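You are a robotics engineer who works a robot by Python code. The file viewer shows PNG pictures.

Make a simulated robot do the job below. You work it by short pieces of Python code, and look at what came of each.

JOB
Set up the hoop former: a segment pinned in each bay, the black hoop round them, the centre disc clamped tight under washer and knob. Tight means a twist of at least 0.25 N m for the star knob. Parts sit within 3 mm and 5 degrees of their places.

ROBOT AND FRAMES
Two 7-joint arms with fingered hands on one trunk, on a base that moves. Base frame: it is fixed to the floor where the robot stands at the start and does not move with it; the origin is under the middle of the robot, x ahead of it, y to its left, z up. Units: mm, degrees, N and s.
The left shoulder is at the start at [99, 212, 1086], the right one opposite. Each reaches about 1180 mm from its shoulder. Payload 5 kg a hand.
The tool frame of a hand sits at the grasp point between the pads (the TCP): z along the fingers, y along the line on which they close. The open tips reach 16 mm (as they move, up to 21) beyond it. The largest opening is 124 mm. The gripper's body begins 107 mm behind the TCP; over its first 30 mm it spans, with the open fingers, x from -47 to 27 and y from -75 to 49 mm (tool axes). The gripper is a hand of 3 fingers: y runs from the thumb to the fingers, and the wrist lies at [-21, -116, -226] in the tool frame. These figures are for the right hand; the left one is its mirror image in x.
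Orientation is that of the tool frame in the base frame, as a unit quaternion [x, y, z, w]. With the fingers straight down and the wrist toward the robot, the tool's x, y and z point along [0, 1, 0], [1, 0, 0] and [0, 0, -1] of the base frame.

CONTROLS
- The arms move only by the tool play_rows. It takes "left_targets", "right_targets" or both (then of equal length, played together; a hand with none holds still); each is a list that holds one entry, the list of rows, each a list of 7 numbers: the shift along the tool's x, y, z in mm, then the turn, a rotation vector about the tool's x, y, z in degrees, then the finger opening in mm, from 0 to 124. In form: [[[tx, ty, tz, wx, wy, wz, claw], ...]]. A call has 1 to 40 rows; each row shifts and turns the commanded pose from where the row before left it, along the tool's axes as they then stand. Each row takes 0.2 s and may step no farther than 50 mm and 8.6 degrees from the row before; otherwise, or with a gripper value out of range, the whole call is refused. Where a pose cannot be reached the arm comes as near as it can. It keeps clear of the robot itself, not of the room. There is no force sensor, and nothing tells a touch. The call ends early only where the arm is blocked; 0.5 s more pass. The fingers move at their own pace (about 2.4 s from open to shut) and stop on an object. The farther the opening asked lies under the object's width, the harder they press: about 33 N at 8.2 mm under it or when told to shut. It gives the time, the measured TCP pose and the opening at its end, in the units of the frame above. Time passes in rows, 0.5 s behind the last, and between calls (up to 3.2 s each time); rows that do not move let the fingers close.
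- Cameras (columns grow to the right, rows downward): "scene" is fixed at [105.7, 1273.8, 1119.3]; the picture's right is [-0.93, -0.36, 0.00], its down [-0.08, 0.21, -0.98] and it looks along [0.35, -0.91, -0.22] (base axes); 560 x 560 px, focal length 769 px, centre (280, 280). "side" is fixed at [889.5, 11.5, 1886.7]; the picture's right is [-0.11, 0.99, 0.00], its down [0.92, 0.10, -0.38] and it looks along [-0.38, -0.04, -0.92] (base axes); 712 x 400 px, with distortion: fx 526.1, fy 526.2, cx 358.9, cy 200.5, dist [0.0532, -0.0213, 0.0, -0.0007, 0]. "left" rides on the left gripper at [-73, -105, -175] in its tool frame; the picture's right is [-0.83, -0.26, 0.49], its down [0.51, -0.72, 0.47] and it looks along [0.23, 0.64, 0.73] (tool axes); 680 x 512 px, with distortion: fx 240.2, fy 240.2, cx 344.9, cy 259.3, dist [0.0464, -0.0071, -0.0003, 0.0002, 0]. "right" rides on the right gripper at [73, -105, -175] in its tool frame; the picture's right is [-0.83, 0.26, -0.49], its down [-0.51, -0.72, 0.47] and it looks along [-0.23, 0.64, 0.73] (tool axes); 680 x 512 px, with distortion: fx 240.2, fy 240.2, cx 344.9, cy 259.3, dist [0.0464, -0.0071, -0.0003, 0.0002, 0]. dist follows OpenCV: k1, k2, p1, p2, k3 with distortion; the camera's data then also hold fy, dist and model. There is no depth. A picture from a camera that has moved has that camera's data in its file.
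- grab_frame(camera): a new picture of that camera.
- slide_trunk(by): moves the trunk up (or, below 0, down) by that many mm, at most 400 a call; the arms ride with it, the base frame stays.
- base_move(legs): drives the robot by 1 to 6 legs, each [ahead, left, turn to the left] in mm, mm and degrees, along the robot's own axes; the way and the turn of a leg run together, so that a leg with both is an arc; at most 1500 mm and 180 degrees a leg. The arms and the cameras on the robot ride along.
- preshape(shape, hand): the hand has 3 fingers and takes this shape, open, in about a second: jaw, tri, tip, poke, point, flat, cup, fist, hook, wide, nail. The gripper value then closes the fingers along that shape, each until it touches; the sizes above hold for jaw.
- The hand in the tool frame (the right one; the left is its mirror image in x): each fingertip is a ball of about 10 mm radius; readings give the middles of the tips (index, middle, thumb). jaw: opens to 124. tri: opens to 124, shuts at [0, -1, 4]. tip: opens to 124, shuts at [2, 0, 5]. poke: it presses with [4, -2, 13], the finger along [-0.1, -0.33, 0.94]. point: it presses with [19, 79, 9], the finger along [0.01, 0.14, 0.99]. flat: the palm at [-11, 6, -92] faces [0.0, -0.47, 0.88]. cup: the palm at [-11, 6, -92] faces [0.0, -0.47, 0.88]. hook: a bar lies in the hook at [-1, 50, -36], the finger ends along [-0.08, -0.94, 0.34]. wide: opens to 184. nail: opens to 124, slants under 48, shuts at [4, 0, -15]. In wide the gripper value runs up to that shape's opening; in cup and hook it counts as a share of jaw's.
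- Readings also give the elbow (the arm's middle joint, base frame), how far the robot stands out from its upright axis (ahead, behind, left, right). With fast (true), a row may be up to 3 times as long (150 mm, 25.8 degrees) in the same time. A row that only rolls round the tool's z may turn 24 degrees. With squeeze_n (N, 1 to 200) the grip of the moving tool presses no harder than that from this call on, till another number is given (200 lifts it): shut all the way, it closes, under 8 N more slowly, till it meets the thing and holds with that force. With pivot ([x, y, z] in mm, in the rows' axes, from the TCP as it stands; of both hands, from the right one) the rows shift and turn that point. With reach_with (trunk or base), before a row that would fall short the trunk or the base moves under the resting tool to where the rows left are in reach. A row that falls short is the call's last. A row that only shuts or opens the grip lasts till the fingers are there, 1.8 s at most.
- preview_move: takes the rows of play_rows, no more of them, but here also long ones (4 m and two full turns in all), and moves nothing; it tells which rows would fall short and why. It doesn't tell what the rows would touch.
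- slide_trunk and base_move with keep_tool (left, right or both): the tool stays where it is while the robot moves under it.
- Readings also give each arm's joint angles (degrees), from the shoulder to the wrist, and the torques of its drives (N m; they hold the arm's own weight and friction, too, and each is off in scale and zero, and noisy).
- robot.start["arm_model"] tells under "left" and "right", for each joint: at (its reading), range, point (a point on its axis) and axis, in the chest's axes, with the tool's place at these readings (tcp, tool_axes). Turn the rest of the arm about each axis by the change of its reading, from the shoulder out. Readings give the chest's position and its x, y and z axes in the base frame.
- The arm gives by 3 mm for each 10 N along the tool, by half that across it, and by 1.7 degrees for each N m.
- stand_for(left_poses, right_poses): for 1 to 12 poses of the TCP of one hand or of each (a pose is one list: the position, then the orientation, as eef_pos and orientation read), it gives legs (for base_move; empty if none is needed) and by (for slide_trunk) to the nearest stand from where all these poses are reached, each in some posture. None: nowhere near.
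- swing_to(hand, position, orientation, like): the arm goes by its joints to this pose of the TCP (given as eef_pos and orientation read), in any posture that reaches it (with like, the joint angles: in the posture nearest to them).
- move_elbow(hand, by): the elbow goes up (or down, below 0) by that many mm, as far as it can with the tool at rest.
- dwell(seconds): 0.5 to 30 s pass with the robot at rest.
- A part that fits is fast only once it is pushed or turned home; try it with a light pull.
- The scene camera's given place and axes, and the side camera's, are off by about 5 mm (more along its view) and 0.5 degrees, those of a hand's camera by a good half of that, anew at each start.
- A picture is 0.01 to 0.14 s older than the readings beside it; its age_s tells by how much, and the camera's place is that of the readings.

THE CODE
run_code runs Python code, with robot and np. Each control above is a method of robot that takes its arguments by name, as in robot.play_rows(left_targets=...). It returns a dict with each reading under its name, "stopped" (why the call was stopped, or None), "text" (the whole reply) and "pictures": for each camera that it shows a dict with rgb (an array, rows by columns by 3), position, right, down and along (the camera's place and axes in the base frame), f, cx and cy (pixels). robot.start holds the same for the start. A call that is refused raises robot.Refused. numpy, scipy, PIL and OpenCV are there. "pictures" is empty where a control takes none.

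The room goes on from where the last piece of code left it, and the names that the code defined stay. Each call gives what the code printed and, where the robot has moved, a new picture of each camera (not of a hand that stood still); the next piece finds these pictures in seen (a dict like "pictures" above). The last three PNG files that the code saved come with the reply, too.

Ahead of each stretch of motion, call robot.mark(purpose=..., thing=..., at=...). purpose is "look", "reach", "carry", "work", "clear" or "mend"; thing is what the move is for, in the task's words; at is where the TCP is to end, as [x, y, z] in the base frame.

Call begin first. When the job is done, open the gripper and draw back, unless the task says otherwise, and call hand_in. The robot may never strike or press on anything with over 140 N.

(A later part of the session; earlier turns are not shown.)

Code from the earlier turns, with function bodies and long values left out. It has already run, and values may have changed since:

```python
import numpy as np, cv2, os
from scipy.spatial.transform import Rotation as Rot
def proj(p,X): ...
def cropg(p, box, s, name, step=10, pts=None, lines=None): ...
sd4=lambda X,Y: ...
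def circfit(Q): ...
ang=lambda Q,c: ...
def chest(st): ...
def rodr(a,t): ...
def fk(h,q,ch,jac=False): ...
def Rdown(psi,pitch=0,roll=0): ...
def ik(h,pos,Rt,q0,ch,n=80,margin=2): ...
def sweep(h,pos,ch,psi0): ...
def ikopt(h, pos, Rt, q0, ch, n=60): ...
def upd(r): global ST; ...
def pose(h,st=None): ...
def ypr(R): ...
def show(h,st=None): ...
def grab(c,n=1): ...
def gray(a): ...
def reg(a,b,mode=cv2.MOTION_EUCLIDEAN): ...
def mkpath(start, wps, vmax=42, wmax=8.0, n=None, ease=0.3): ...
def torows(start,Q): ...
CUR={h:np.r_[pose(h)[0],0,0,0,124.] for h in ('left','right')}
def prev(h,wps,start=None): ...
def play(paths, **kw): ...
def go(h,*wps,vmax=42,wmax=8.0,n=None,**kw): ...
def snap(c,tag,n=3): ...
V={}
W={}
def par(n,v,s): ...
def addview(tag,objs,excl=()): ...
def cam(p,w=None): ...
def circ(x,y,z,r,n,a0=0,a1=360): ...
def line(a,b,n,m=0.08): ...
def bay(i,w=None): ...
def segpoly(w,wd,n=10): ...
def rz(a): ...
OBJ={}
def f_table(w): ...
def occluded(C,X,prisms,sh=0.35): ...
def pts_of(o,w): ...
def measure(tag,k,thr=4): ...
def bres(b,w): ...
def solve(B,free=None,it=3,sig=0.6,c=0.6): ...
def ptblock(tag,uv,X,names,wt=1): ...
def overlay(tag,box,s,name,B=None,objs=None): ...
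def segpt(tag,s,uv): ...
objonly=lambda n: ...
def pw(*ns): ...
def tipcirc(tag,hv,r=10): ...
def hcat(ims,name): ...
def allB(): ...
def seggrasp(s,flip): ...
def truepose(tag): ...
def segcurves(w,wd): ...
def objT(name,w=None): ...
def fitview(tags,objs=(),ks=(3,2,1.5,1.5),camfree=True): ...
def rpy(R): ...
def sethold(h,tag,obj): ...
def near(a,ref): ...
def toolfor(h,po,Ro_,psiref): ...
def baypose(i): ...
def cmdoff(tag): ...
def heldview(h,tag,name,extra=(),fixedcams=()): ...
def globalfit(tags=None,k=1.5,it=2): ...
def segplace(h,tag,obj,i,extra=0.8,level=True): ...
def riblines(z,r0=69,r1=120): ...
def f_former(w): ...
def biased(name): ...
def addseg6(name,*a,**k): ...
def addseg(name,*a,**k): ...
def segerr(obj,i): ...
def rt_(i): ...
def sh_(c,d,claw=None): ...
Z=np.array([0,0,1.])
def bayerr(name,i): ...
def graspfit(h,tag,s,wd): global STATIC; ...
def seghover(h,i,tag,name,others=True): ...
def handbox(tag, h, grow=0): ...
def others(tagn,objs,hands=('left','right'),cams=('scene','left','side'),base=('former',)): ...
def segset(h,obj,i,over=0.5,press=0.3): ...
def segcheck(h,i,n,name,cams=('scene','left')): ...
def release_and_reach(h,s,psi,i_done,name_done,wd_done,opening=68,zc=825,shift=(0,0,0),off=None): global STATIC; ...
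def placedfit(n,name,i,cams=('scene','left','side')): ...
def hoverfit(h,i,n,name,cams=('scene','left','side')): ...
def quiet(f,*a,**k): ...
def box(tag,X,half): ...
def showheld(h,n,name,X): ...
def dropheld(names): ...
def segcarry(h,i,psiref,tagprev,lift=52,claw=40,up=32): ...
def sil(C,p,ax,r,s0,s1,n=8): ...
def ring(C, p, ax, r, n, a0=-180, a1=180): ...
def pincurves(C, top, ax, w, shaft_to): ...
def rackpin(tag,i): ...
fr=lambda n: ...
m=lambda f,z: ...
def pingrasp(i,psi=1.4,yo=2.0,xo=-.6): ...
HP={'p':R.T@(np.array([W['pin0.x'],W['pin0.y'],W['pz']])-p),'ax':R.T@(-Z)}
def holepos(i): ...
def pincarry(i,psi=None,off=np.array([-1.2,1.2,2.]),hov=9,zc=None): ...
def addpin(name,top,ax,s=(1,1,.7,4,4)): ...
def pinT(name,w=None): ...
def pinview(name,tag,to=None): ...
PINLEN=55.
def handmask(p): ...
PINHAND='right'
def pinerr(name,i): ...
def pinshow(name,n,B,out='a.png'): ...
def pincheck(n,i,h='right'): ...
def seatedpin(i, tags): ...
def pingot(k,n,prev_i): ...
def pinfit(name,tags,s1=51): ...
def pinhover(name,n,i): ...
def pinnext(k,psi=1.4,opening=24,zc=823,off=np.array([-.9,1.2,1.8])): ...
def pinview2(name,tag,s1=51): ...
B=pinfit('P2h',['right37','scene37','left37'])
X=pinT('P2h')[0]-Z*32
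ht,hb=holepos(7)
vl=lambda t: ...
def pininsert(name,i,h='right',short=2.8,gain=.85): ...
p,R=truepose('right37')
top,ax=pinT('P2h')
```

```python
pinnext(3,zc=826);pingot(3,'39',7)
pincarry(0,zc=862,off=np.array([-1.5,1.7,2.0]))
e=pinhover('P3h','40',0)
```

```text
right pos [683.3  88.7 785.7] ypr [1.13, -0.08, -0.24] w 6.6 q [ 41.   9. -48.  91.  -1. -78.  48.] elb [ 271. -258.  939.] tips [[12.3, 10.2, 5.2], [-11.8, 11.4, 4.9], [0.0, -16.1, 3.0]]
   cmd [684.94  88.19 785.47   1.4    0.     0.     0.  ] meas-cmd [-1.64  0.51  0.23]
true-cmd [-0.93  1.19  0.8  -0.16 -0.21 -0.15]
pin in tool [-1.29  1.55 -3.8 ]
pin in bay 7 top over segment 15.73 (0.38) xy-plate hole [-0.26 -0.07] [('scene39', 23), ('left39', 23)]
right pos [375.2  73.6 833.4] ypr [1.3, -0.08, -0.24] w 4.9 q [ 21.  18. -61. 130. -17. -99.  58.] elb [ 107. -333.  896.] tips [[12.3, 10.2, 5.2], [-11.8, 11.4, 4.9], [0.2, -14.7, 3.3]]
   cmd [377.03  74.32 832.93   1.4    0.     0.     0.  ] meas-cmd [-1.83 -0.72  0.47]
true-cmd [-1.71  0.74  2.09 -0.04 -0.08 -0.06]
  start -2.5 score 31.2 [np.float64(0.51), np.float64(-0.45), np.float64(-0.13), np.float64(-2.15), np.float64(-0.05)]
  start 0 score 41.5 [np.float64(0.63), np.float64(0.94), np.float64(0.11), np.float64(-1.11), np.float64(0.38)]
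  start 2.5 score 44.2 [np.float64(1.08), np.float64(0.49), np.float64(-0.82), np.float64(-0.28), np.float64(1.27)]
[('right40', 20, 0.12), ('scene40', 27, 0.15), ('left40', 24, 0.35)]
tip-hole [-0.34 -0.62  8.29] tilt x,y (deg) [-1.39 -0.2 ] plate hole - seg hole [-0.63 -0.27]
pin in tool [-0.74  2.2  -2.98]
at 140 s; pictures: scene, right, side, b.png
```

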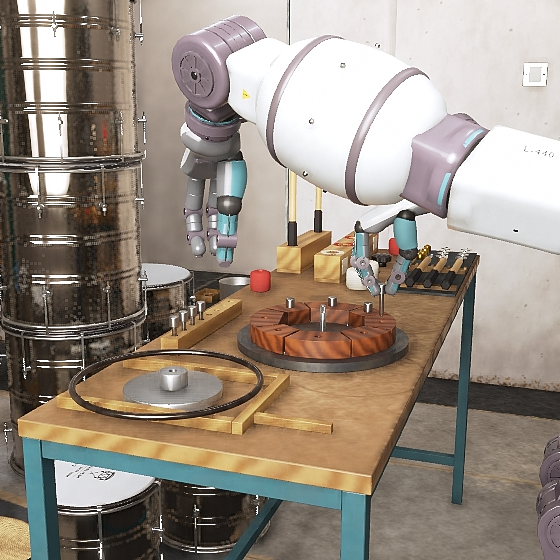

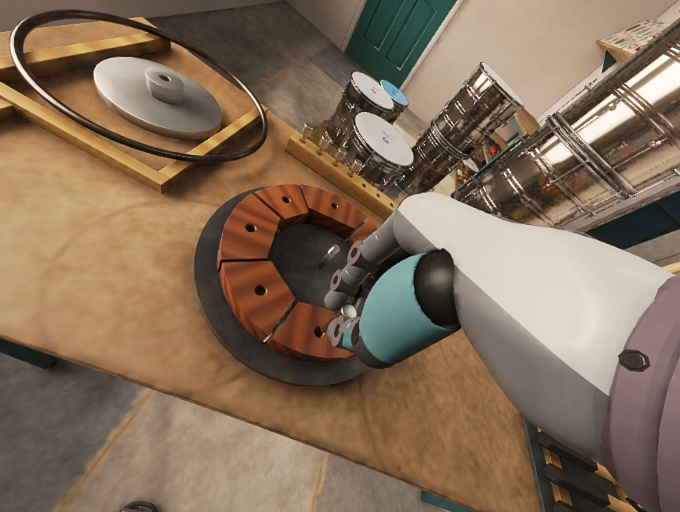

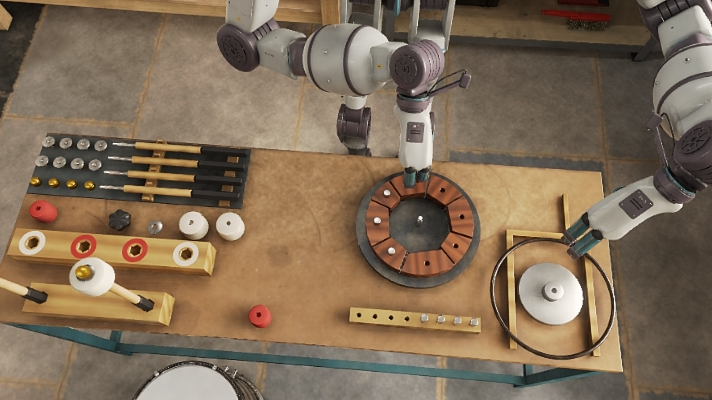

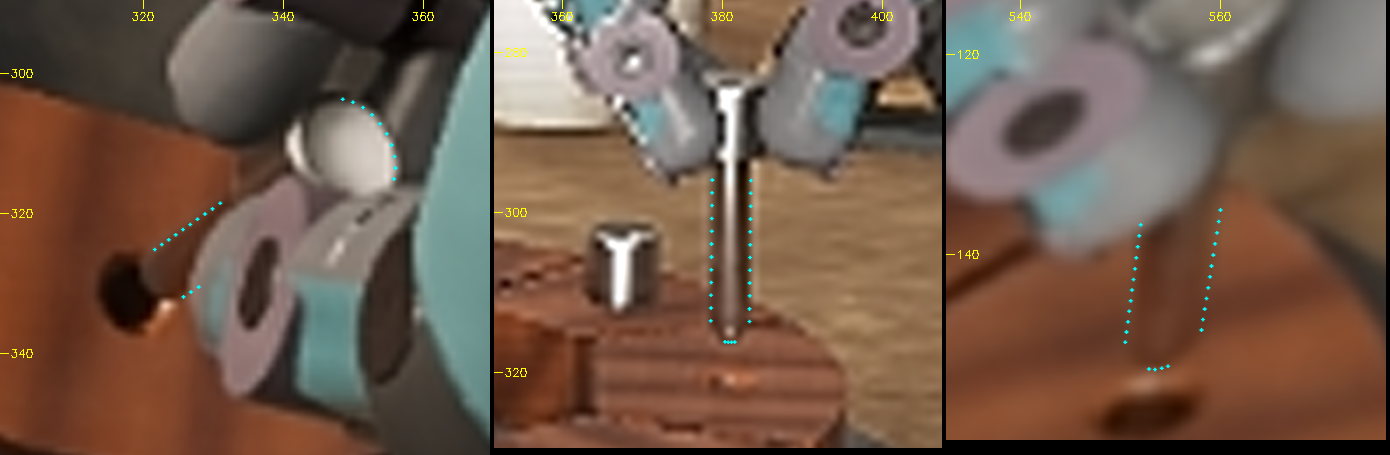

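```python
pininsert('P3h',0,short=3.6,gain=.7);pincheck('41',0)
```

```text
tip-hole [-0.34 -0.62  8.29] tilt x,y (deg) [-1.39 -0.2 ] plate hole - seg hole [-0.63 -0.27]
right pos [375.6  76.4 790.2] ypr [1.3, -0.81, 0.15] w 5.4 q [ 19.  20. -63. 126. -19. -93.  60.] elb [  93. -344.  895.] tips [[12.4, 9.4, 5.0], [-13.0, 10.6, 5.6], [0.2, -14.7, 3.3]]
   cmd [376.04  74.63 789.62   1.4   -0.98   0.11   0.  ] meas-cmd [-0.44  1.77  0.58]
true-cmd [-1.05  1.85  2.03 -0.04  0.    0.12]
pin top if not slipped [ 0.62  0.97 19.93]
at 142 s; pictures: scene, right, side, a.png
```

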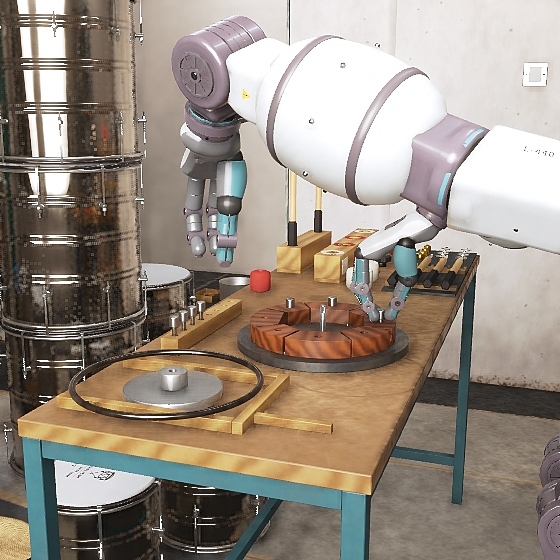

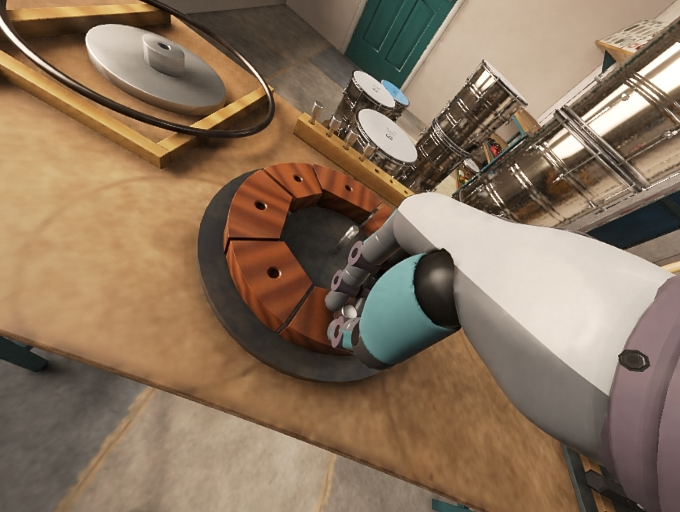

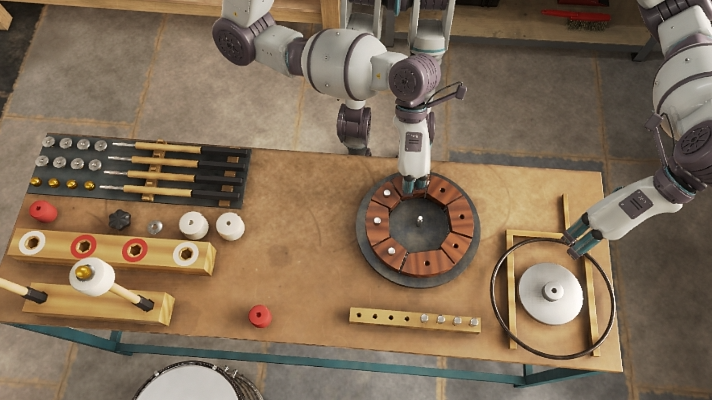

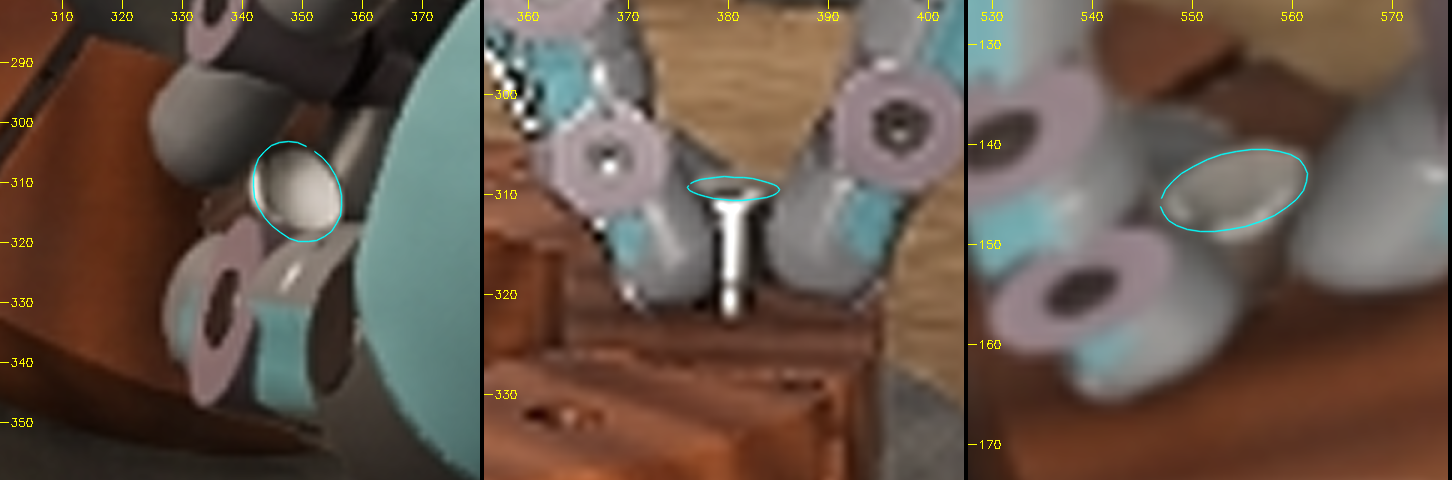

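```python
pinnext(4,zc=826,off=np.array([-.9,1.2,1.4]));pingot(4,'42',0)
pincarry(1,zc=862,off=np.array([-1.5,1.4,2.0]))
e=pinhover('P4h','43',1)
```

```text
right pos [683.3 123.5 786.2] ypr [1.3, -0.24, -0.08] w 7.0 q [ 42.   6. -50.  89.  -2. -78.  50.] elb [ 278. -233.  945.] tips [[11.4, 8.9, 5.7], [-12.0, 11.4, 5.3], [-0.6, -15.8, 2.7]]
   cmd [684.1  122.33 785.87   1.4    0.     0.     0.  ] meas-cmd [-0.8   1.17  0.33]
true-cmd [-0.46  1.44  0.78  0.   -0.23  0.04]
pin in tool [-1.53  1.07 -3.41]
pin in bay 0 top over segment 15.19 (0.43) xy-plate hole [0.2  0.48] [('scene42', 21), ('left42', 23)]
right pos [385.7 149.  834. ] ypr [1.3, -0.16, -0.0] w 5.0 q [  25.   10.  -66.  122.  -19. -101.   60.] elb [ 142. -261.  891.] tips [[12.1, 7.8, 5.2], [-12.0, 11.4, 5.3], [1.4, -14.2, 3.2]]
   cmd [387.07 148.02 833.31   1.4    0.     0.     0.  ] meas-cmd [-1.37  0.98  0.69]
true-cmd [-1.23  2.09  1.64  0.07 -0.18  0.04]
  start -2.5 score 23.2 [np.float64(-0.02), np.float64(-0.21), np.float64(-0.68), np.float64(-1.27), np.float64(1.23)]
  start 0 score 34.0 [np.float64(0.09), np.float64(0.17), np.float64(-0.56), np.float64(0.97), np.float64(1.4)]
  start 2.5 score 33.9 [np.float64(0.12), np.float64(0.23), np.float64(-0.57), np.float64(0.94), np.float64(1.44)]
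[('right43', 20, 0.1), ('scene43', 16, 0.22), ('left43', 22, 0.27)]
tip-hole [-0.89  1.68  8.1 ] tilt x,y (deg) [-1.44  0.97] plate hole - seg hole [-0.72  0.13]
pin in tool [-1.27  1.03 -2.85]
at 151 s; pictures: scene, right, side, b.png
```

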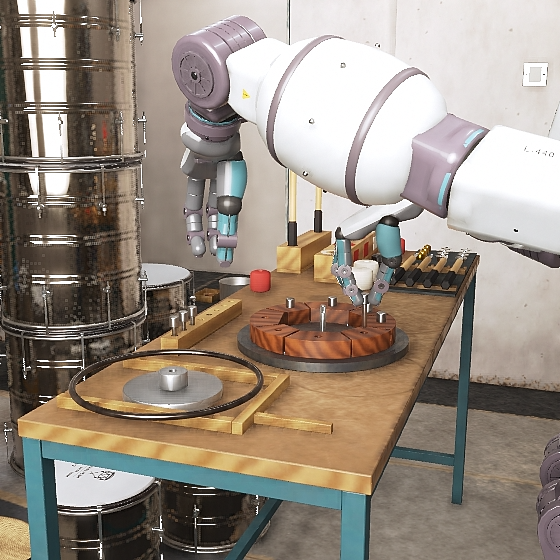

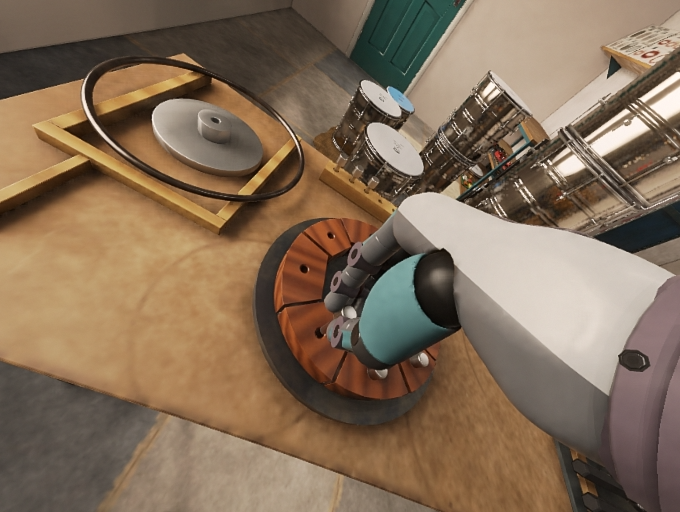

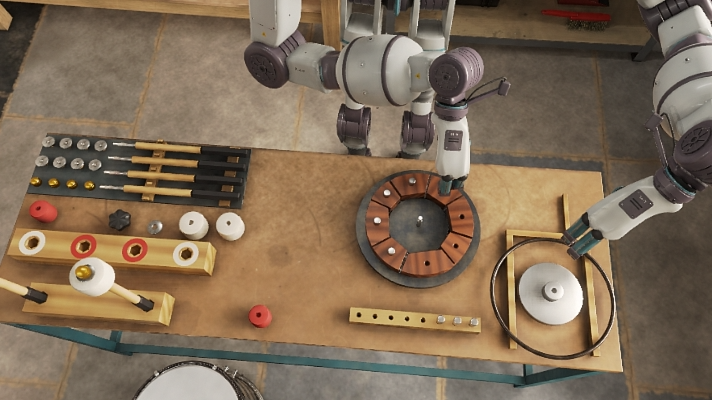

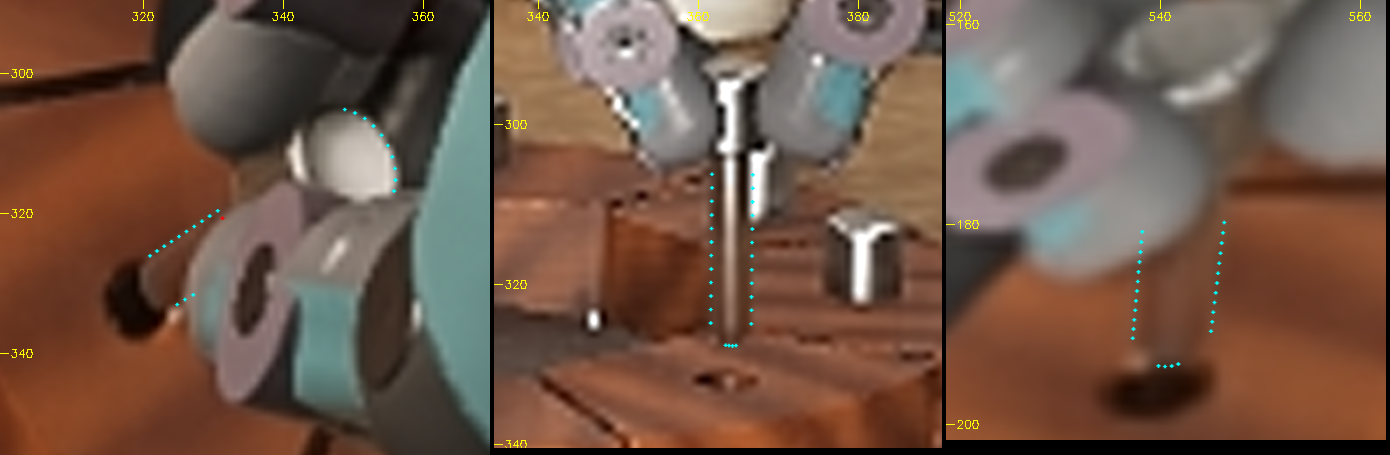

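```python
pininsert('P4h',1,short=3.3,gain=.7);pincheck('44',1)
r=prev('right',[[386,148,826,1,0,0,24],[683,156,826,1,0,0,24],[683,156,787,1,0,0,24],[683,156,856,1,0,0,24],[448,194,856,12,0,0,24],[448,194,790,12,0,0,24],[448,194,826,12,0,0,24],[683,190,826,12,0,0,24],[683,190,787,12,0,0,24],[683,190,850,12,0,0,24],[518,184,850,12,0,0,24],[518,184,790,12,0,0,24],[682,224,826,20,0,0,24],[682,224,787,20,0,0,24],[682,224,850,20,0,0,24],[564,121,850,20,0,0,24]]);print(r['text'])
```

```text
tip-hole [-0.89  1.68  8.1 ] tilt x,y (deg) [-1.44  0.97] plate hole - seg hole [-0.72  0.13]
right pos [386.7 147.9 790.2] ypr [1.3, -0.8, -0.82] w 5.3 q [ 24.  12. -67. 118. -20. -96.  62.] elb [ 129. -276.  889.] tips [[12.1, 7.8, 5.2], [-12.0, 11.4, 5.3], [1.7, -14.4, 3.3]]
   cmd [386.54 147.04 789.91   1.41  -0.99  -0.7    0.  ] meas-cmd [0.16 0.86 0.29]
true-cmd [-0.43  1.67  1.92  0.02  0.17  0.01]
pin top if not slipped [ 0.74 -0.6  19.97]
every row is in reach
right fingertips at the last pose, as now bent (base frame): [[566.0, 136.0, 846.0], [578.0, 114.0, 846.0], [550.0, 118.0, 848.0]]
at 153 s; pictures: scene, right, side, a.png
```

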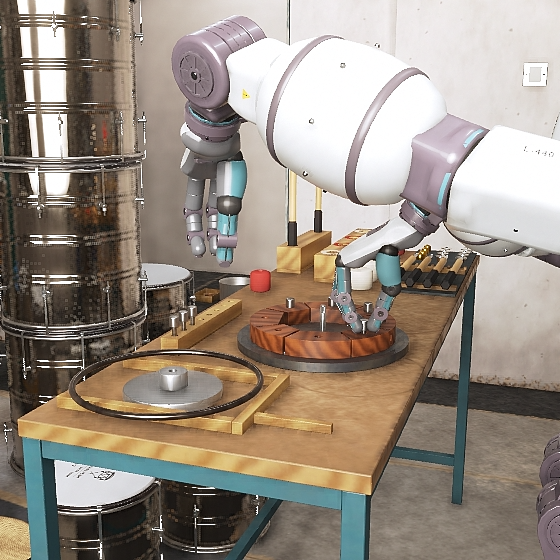

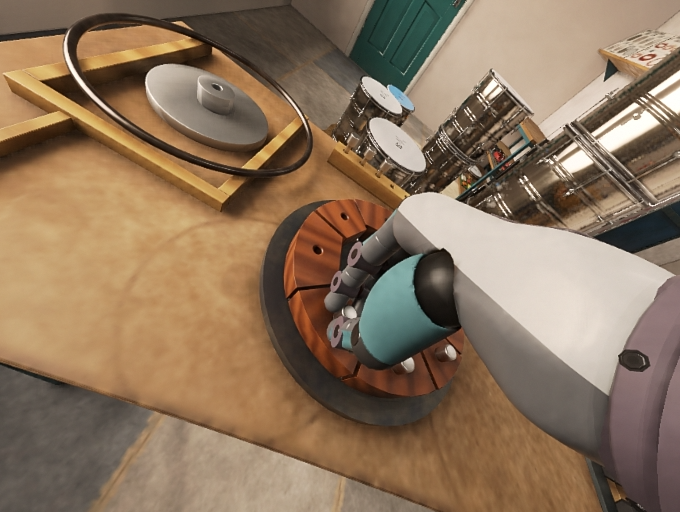

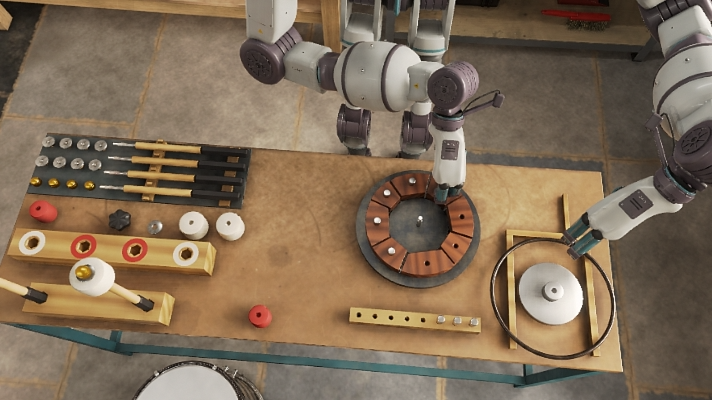

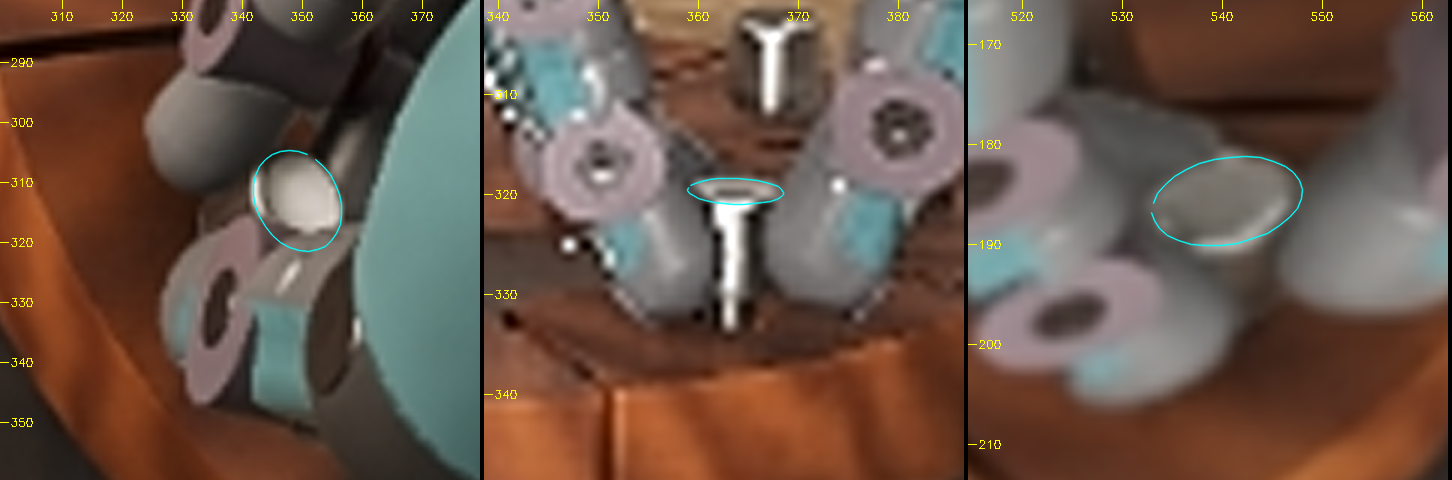

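```python
pinnext(5,zc=826,off=np.array([-.6,1.3,1.2]));pingot(5,'45',1)
pincarry(2,zc=850,off=np.array([-1.1,1.9,1.9]))
e=pinhover('P5h','46',2)
```

```text
right pos [681.7 157.  787.1] ypr [1.46, 0.08, -0.08] w 7.4 q [ 44.   3. -52.  86.  -3. -79.  52.] elb [ 291. -208.  953.] tips [[12.2, 8.9, 5.3], [-12.0, 11.4, 5.3], [-0.1, -14.9, 3.2]]
   cmd [683.03 156.35 786.07   1.4    0.     0.     0.  ] meas-cmd [-1.33  0.65  1.03]
true-cmd [-0.37  1.49  2.32  0.02 -0.04 -0.11]
pin in tool [-1.49  1.27 -1.68]
pin in bay 1 top over segment 16.17 (0.35) xy-plate hole [ 0.7  -0.28] [('scene45', 24), ('left45', 21)]
right pos [447.1 194.2 835.8] ypr [1.46, 0.08, -0.08] w 5.6 q [  31.    4.  -64.  113.  -15. -100.   59.] elb [ 188. -217.  898.] tips [[12.1, 7.4, 4.2], [-13.9, 11.0, 4.7], [0.3, -13.9, 3.0]]
   cmd [447.49 193.56 835.15   1.4    0.     0.     0.  ] meas-cmd [-0.39  0.64  0.65]
true-cmd [-0.35  1.56  2.21 -0.06 -0.06  0.07]
  start -2.5 score 33.0 [np.float64(-0.14), np.float64(-0.79), np.float64(-0.76), np.float64(-2.27), np.float64(0.01)]
  start 0 score 35.2 [np.float64(-0.21), np.float64(-0.68), np.float64(-0.58), np.float64(-0.85), np.float64(0.17)]
  start 2.5 score 32.0 [np.float64(-0.19), np.float64(0.38), np.float64(0.12), np.float64(1.56), np.float64(1.16)]
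[('right46', 22, 0.27), ('scene46', 22, 0.14), ('left46', 22, 0.22)]
tip-hole [ 0.41 -1.58  8.73] tilt x,y (deg) [-0.15 -0.67] plate hole - seg hole [0.69 0.09]
pin in tool [-1.91  0.66 -1.1 ]
at 161 s; pictures: scene, right, side, b.png
```

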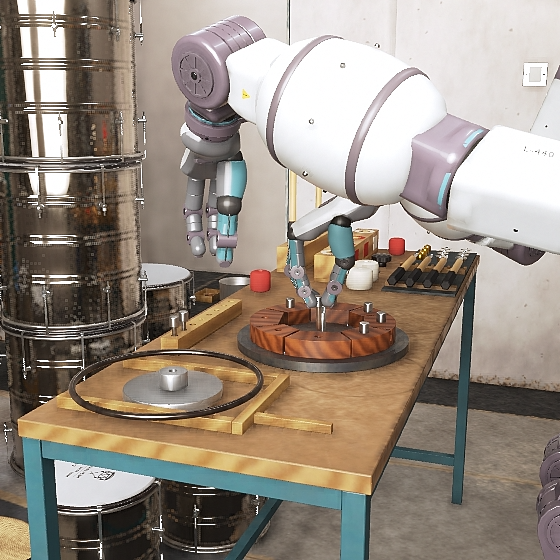

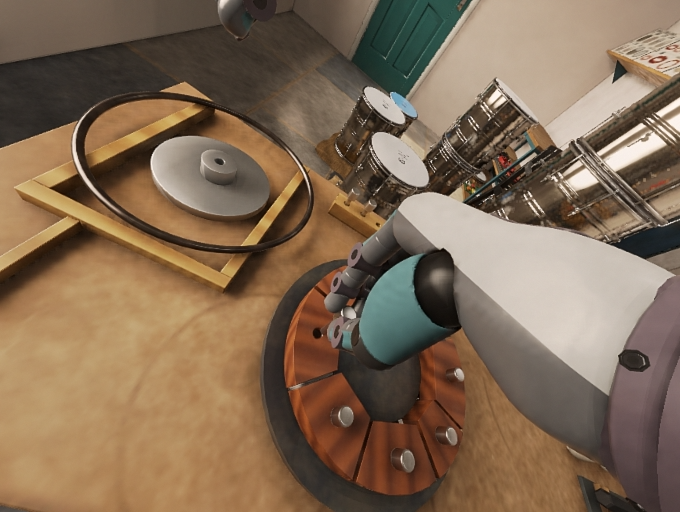

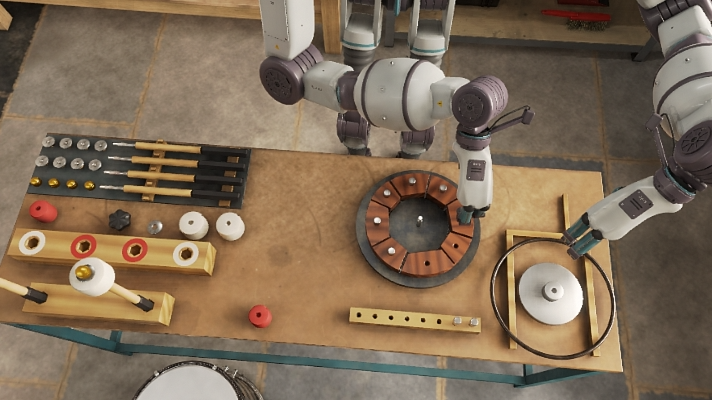

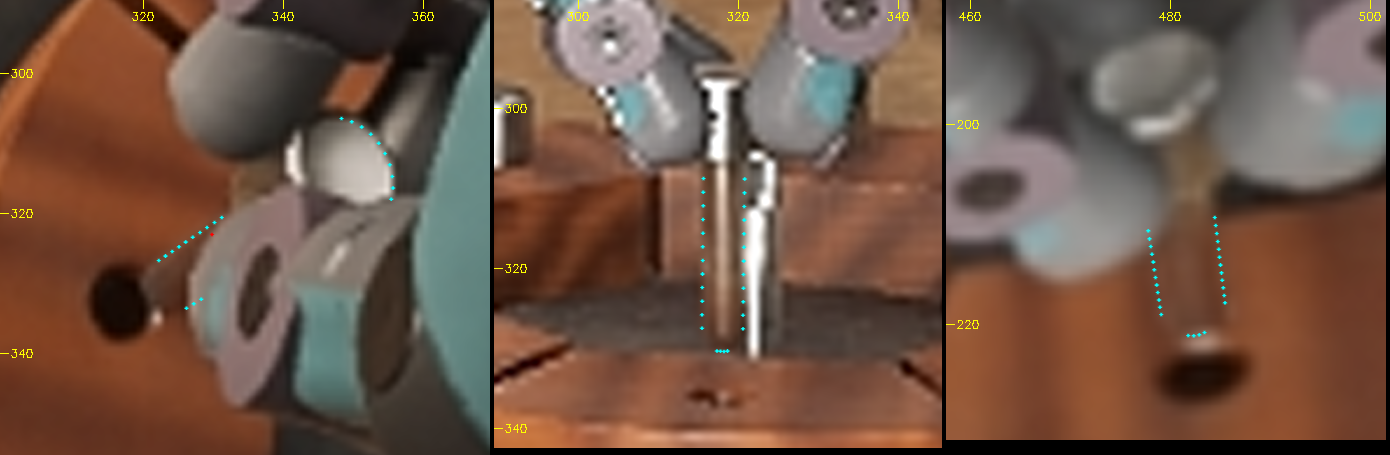

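```python
pininsert('P5h',2,short=2.6,gain=.7);pincheck('47',2)
```

```text
tip-hole [ 0.41 -1.58  8.73] tilt x,y (deg) [-0.15 -0.67] plate hole - seg hole [0.69 0.09]
right pos [446.7 195.7 792.3] ypr [1.46, 0.08, -0.08] w 5.6 q [ 30.   6. -65. 109. -16. -94.  62.] elb [ 175. -226.  896.] tips [[12.1, 7.4, 4.2], [-13.9, 11.0, 4.7], [0.3, -13.9, 3.0]]
   cmd [447.56 195.21 790.42   1.4    0.     0.     0.  ] meas-cmd [-0.86  0.49  1.88]
true-cmd [-0.46  1.35  1.42 -0.02 -0.05  0.02]
pin top if not slipped [ 0.51  0.49 18.21]
at 163 s; pictures: scene, right, side, a.png
```

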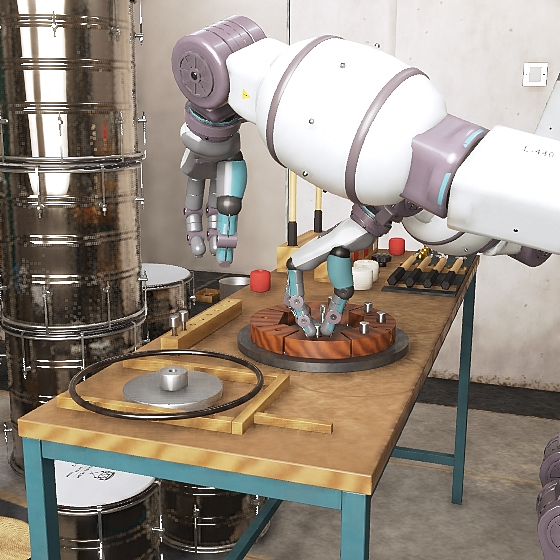

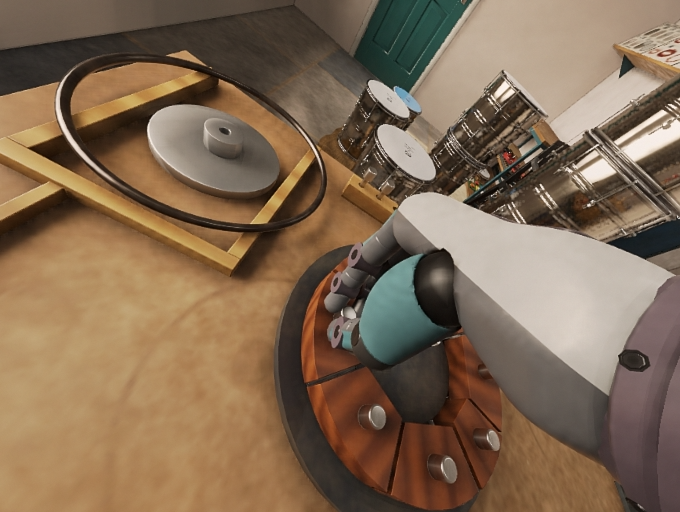

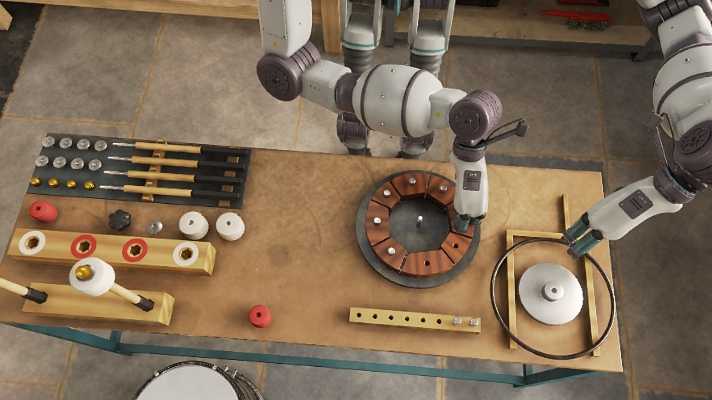

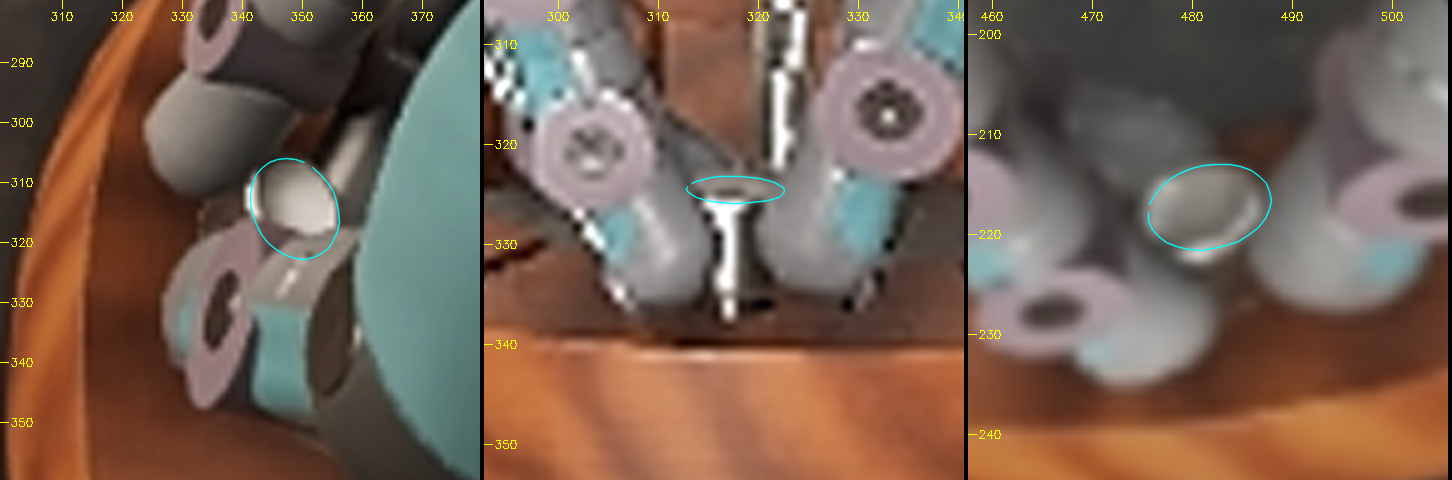

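```python
pinnext(6,psi=10,zc=826,off=np.array([-.5,1.4,1.9]));pingot(6,'48',2)
pincarry(3,zc=846,off=np.array([-.6,1.6,2.1]))
e=pinhover('P6h','49',3)
```

```text
right pos [679.8 189.8 786.2] ypr [9.73, -0.24, -0.1] w 7.0 q [ 46.   2. -54.  83.   1. -74.  46.] elb [ 304. -202.  958.] tips [[12.9, 12.9, 5.0], [-12.0, 7.6, 3.7], [1.2, -13.9, 2.5]]
   cmd [681.94 190.01 785.37  10.     0.     0.     0.  ] meas-cmd [-2.14 -0.21  0.83]
true-cmd [-0.4  -1.07  2.02 -0.17 -0.3  -0.18]
pin in tool [ 1.15  1.84 -2.67]
pin in bay 2 top over segment 15.21 (0.40) xy-plate hole [-0.05  0.09] [('scene48', 23), ('left48', 22)]
right pos [518.  181.3 833.9] ypr [9.73, -0.16, -0.01] w 5.0 q [ 36.   7. -60. 109.  -5. -91.  51.] elb [ 231. -240.  918.] tips [[12.0, 11.3, 5.1], [-13.3, 6.7, 4.4], [-0.1, -13.1, 3.6]]
   cmd [517.11 181.88 833.95  10.     0.     0.     0.  ] meas-cmd [ 0.89 -0.58 -0.05]
true-cmd [ 0.21  1.07  1.45 -0.21 -0.13 -0.  ]
  start -2.5 score 25.0 [np.float64(-0.19), np.float64(-2.24), np.float64(-0.6), np.float64(0.24), np.float64(0.09)]
  start 0 score 27.1 [np.float64(-0.09), np.float64(-0.1), np.float64(-0.15), np.float64(-0.3), np.float64(1.29)]
  start 2.5 score 20.9 [np.float64(0.45), np.float64(1.85), np.float64(0.05), np.float64(1.26), np.float64(-1.1)]
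[('right49', 20, 0.47), ('scene49', 23, 0.19), ('left49', 17, 0.35)]
tip-hole [-0.59 -0.75  8.22] tilt x,y (deg) [-1.49 -0.15] plate hole - seg hole [0.75 0.26]
pin in tool [-0.34  1.13 -2.52]
at 171 s; pictures: scene, right, side, b.png
```

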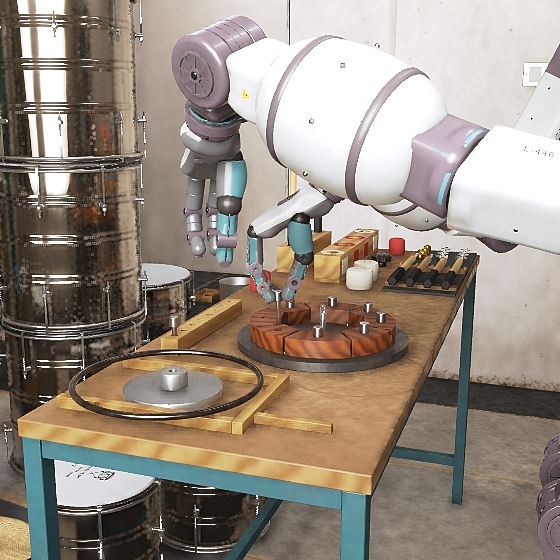

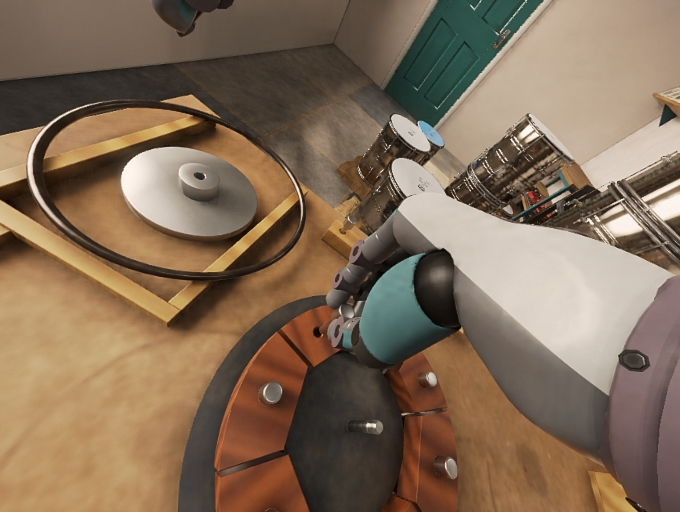

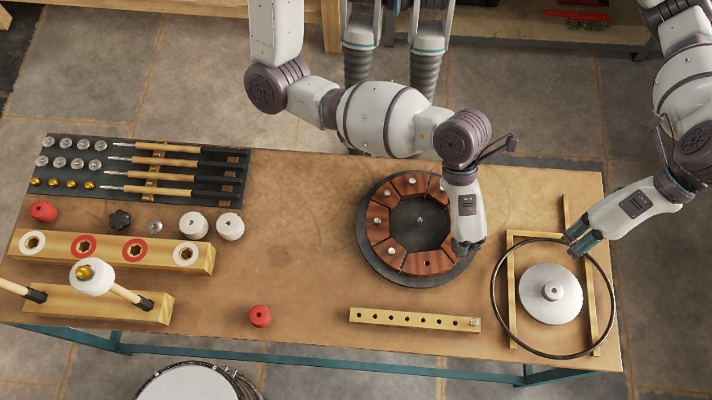

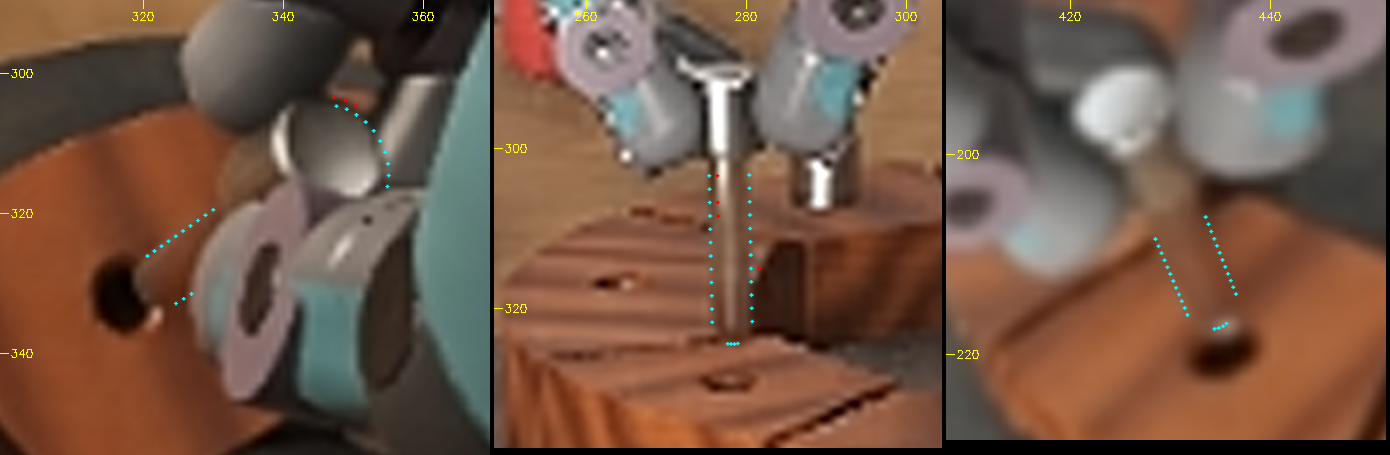

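```python
top,ax=pinT('P6h');addpin('P6h',top+[0,1.6,-.3],-Z,s=(1,.7,.6,1.5,1.5));B=pinfit('P6h',['right49','scene49','left49']);pinerr('P6h',3);pinshow('P6h','49',B)
```

```text
start -2.5 score 26.1 [np.float64(-0.4), np.float64(-0.78), np.float64(0.16), np.float64(-1.45), np.float64(1.13)]
  start 0 score 20.7 [np.float64(0.9), np.float64(-0.27), np.float64(-0.3), np.float64(-2.29), np.float64(-1.62)]
  start 2.5 score 21.5 [np.float64(0.29), np.float64(0.51), np.float64(0.46), np.float64(1.7), np.float64(-0.91)]
[('right49', 22, 0.52), ('scene49', 24, 0.18), ('left49', 17, 0.32)]
tip-hole [-0.52 -1.03  8.08] tilt x,y (deg) [-1.13 -1.45] plate hole - seg hole [0.75 0.26]
at 171 s; pictures: a.png
```

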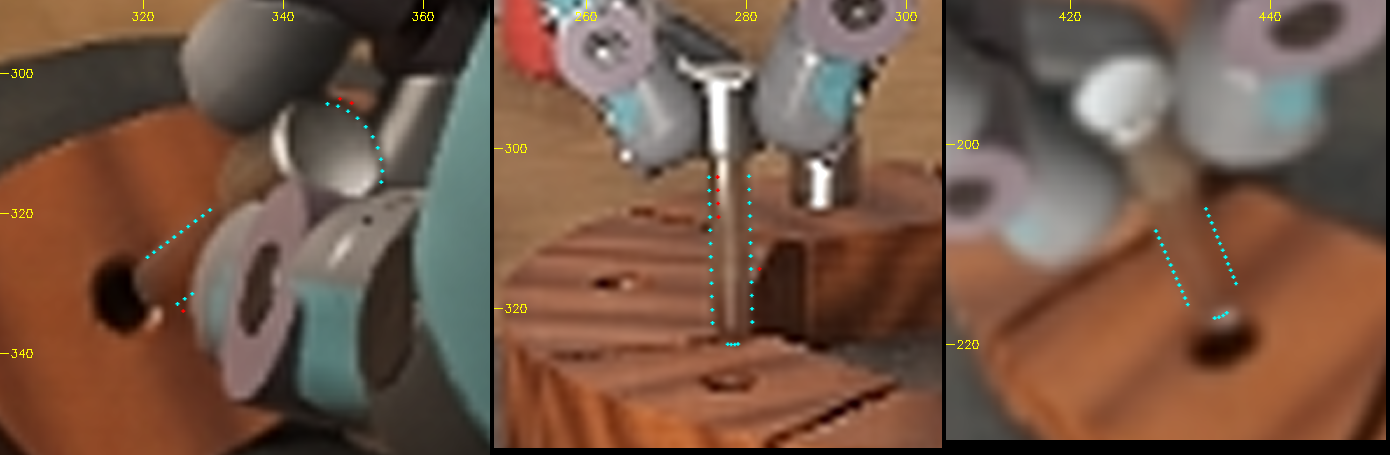

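```python
p,R=truepose('right49');top,ax=pinT('P6h');HP['p']=R.T@(top-p);HP['ax']=R.T@ax
pininsert('P6h',3,short=3.2,gain=.6);pincheck('50',3)
```

```text
tip-hole [-0.52 -1.03  8.08] tilt x,y (deg) [-1.13 -1.45] plate hole - seg hole [0.75 0.26]
right pos [517.3 182.1 792.6] ypr [9.65, -0.54, 0.61] w 3.7 q [ 35.   8. -61. 106.  -7. -85.  53.] elb [ 220. -247.  913.] tips [[13.1, 10.7, 4.3], [-11.7, 7.9, 5.1], [-0.7, -15.6, 2.4]]
   cmd [517.54 182.29 790.48   9.99  -0.82   0.74   0.  ] meas-cmd [-0.24 -0.19  2.12]
true-cmd [-0.26  1.14  2.39 -0.14  0.17  0.05]
pin top if not slipped [ 0.5   0.81 20.53]
at 173 s; pictures: scene, right, side, a.png
```

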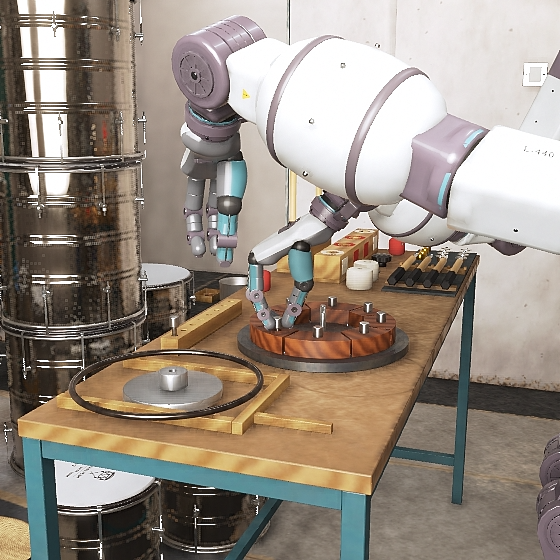

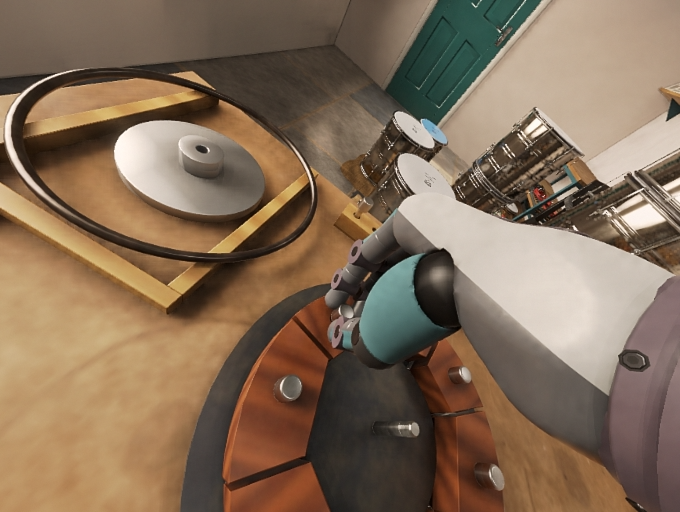

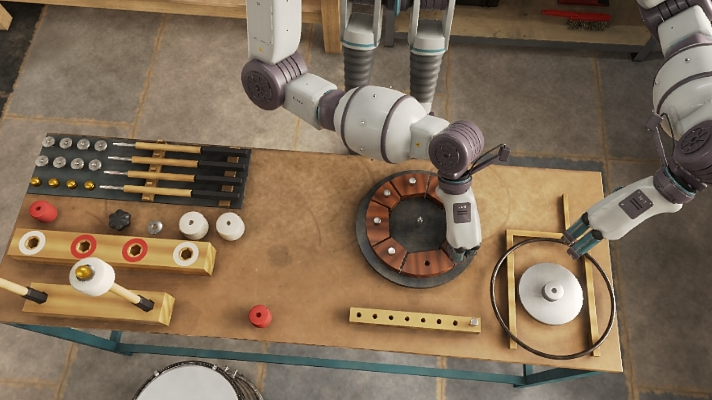

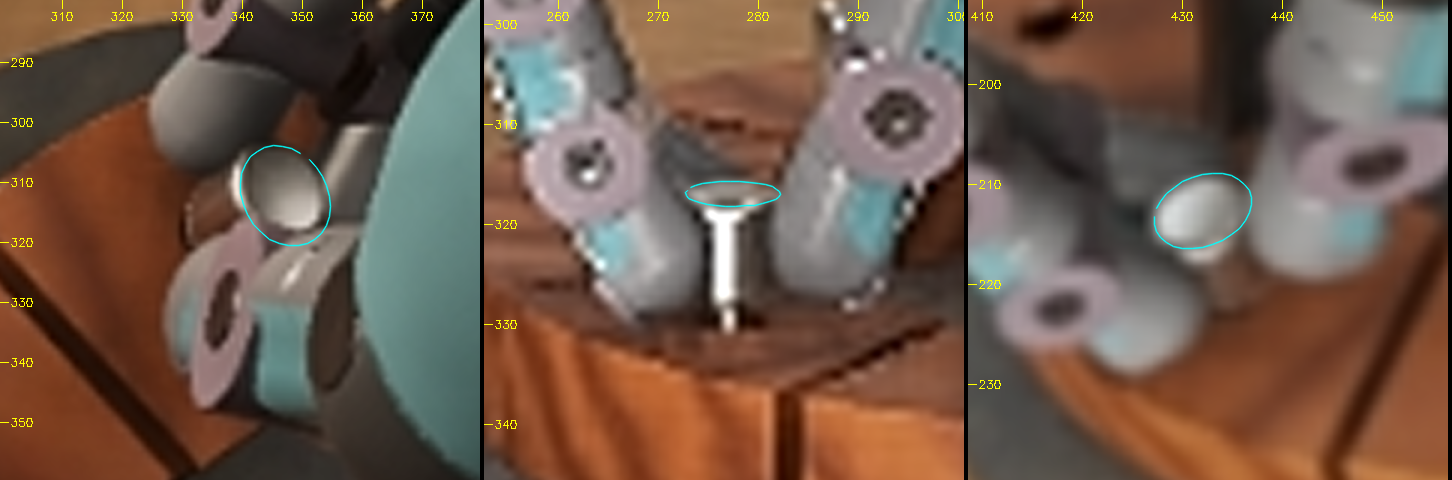

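```python
pinnext(7,psi=20,zc=826,off=np.array([-.4,0.4,1.9]));pingot(7,'51',3)
pincarry(4,zc=846,off=np.array([-.6,1.4,1.9]))
e=pinhover('P7h','52',4)
```

```text
right pos [682.4 225.  786.6] ypr [20.2, 0.0, 0.0] w 5.4 q [ 48.   1. -57.  80.   7. -69.  38.] elb [ 319. -192.  968.] tips [[12.1, 10.3, 4.7], [-11.8, 11.7, 5.2], [-0.6, -14.9, 4.1]]
   cmd [680.84 224.78 785.37  20.     0.     0.     0.  ] meas-cmd [1.56 0.22 1.23]
true-cmd [ 0.4   0.66  2.29  0.24 -0.03  0.12]
pin in tool [-1.27  0.66 -2.42]
pin in bay 3 top over segment 15.58 (0.37) xy-plate hole [-0.41  0.57] [('scene51', 23), ('left51', 21)]
right pos [561.7 123.1 835.9] ypr [20.2, 0.0, 0.0] w 4.6 q [ 40.  15. -56. 110.   8. -82.  41.] elb [ 253. -310.  940.] tips [[11.4, 7.8, 4.6], [-12.0, 11.0, 4.5], [0.4, -14.5, 4.1]]
   cmd [563.85 121.95 834.41  20.     0.     0.     0.  ] meas-cmd [-2.15  1.15  1.49]
true-cmd [-1.05  1.15  2.95  0.19 -0.12  0.08]
  start -2.5 score 39.1 [np.float64(0.95), np.float64(-1.37), np.float64(-0.32), np.float64(-0.53), np.float64(1.72)]
  start 0 score 39.7 [np.float64(0.86), np.float64(-0.28), np.float64(0.18), np.float64(1.1), np.float64(3.22)]
  start 2.5 score 39.4 [np.float64(1.39), np.float64(0.1), np.float64(0.39), np.float64(0.69), np.float64(4.1)]
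[('right52', 19, 0.31), ('scene52', 21, 0.12), ('left52', 24, 0.16)]
tip-hole [-2.25  0.4  10.31] tilt x,y (deg) [-3.12  1.09] plate hole - seg hole [ 0.16 -1.05]
pin in tool [-2.01  1.61 -2.58]
at 180 s; pictures: scene, right, side, b.png
```

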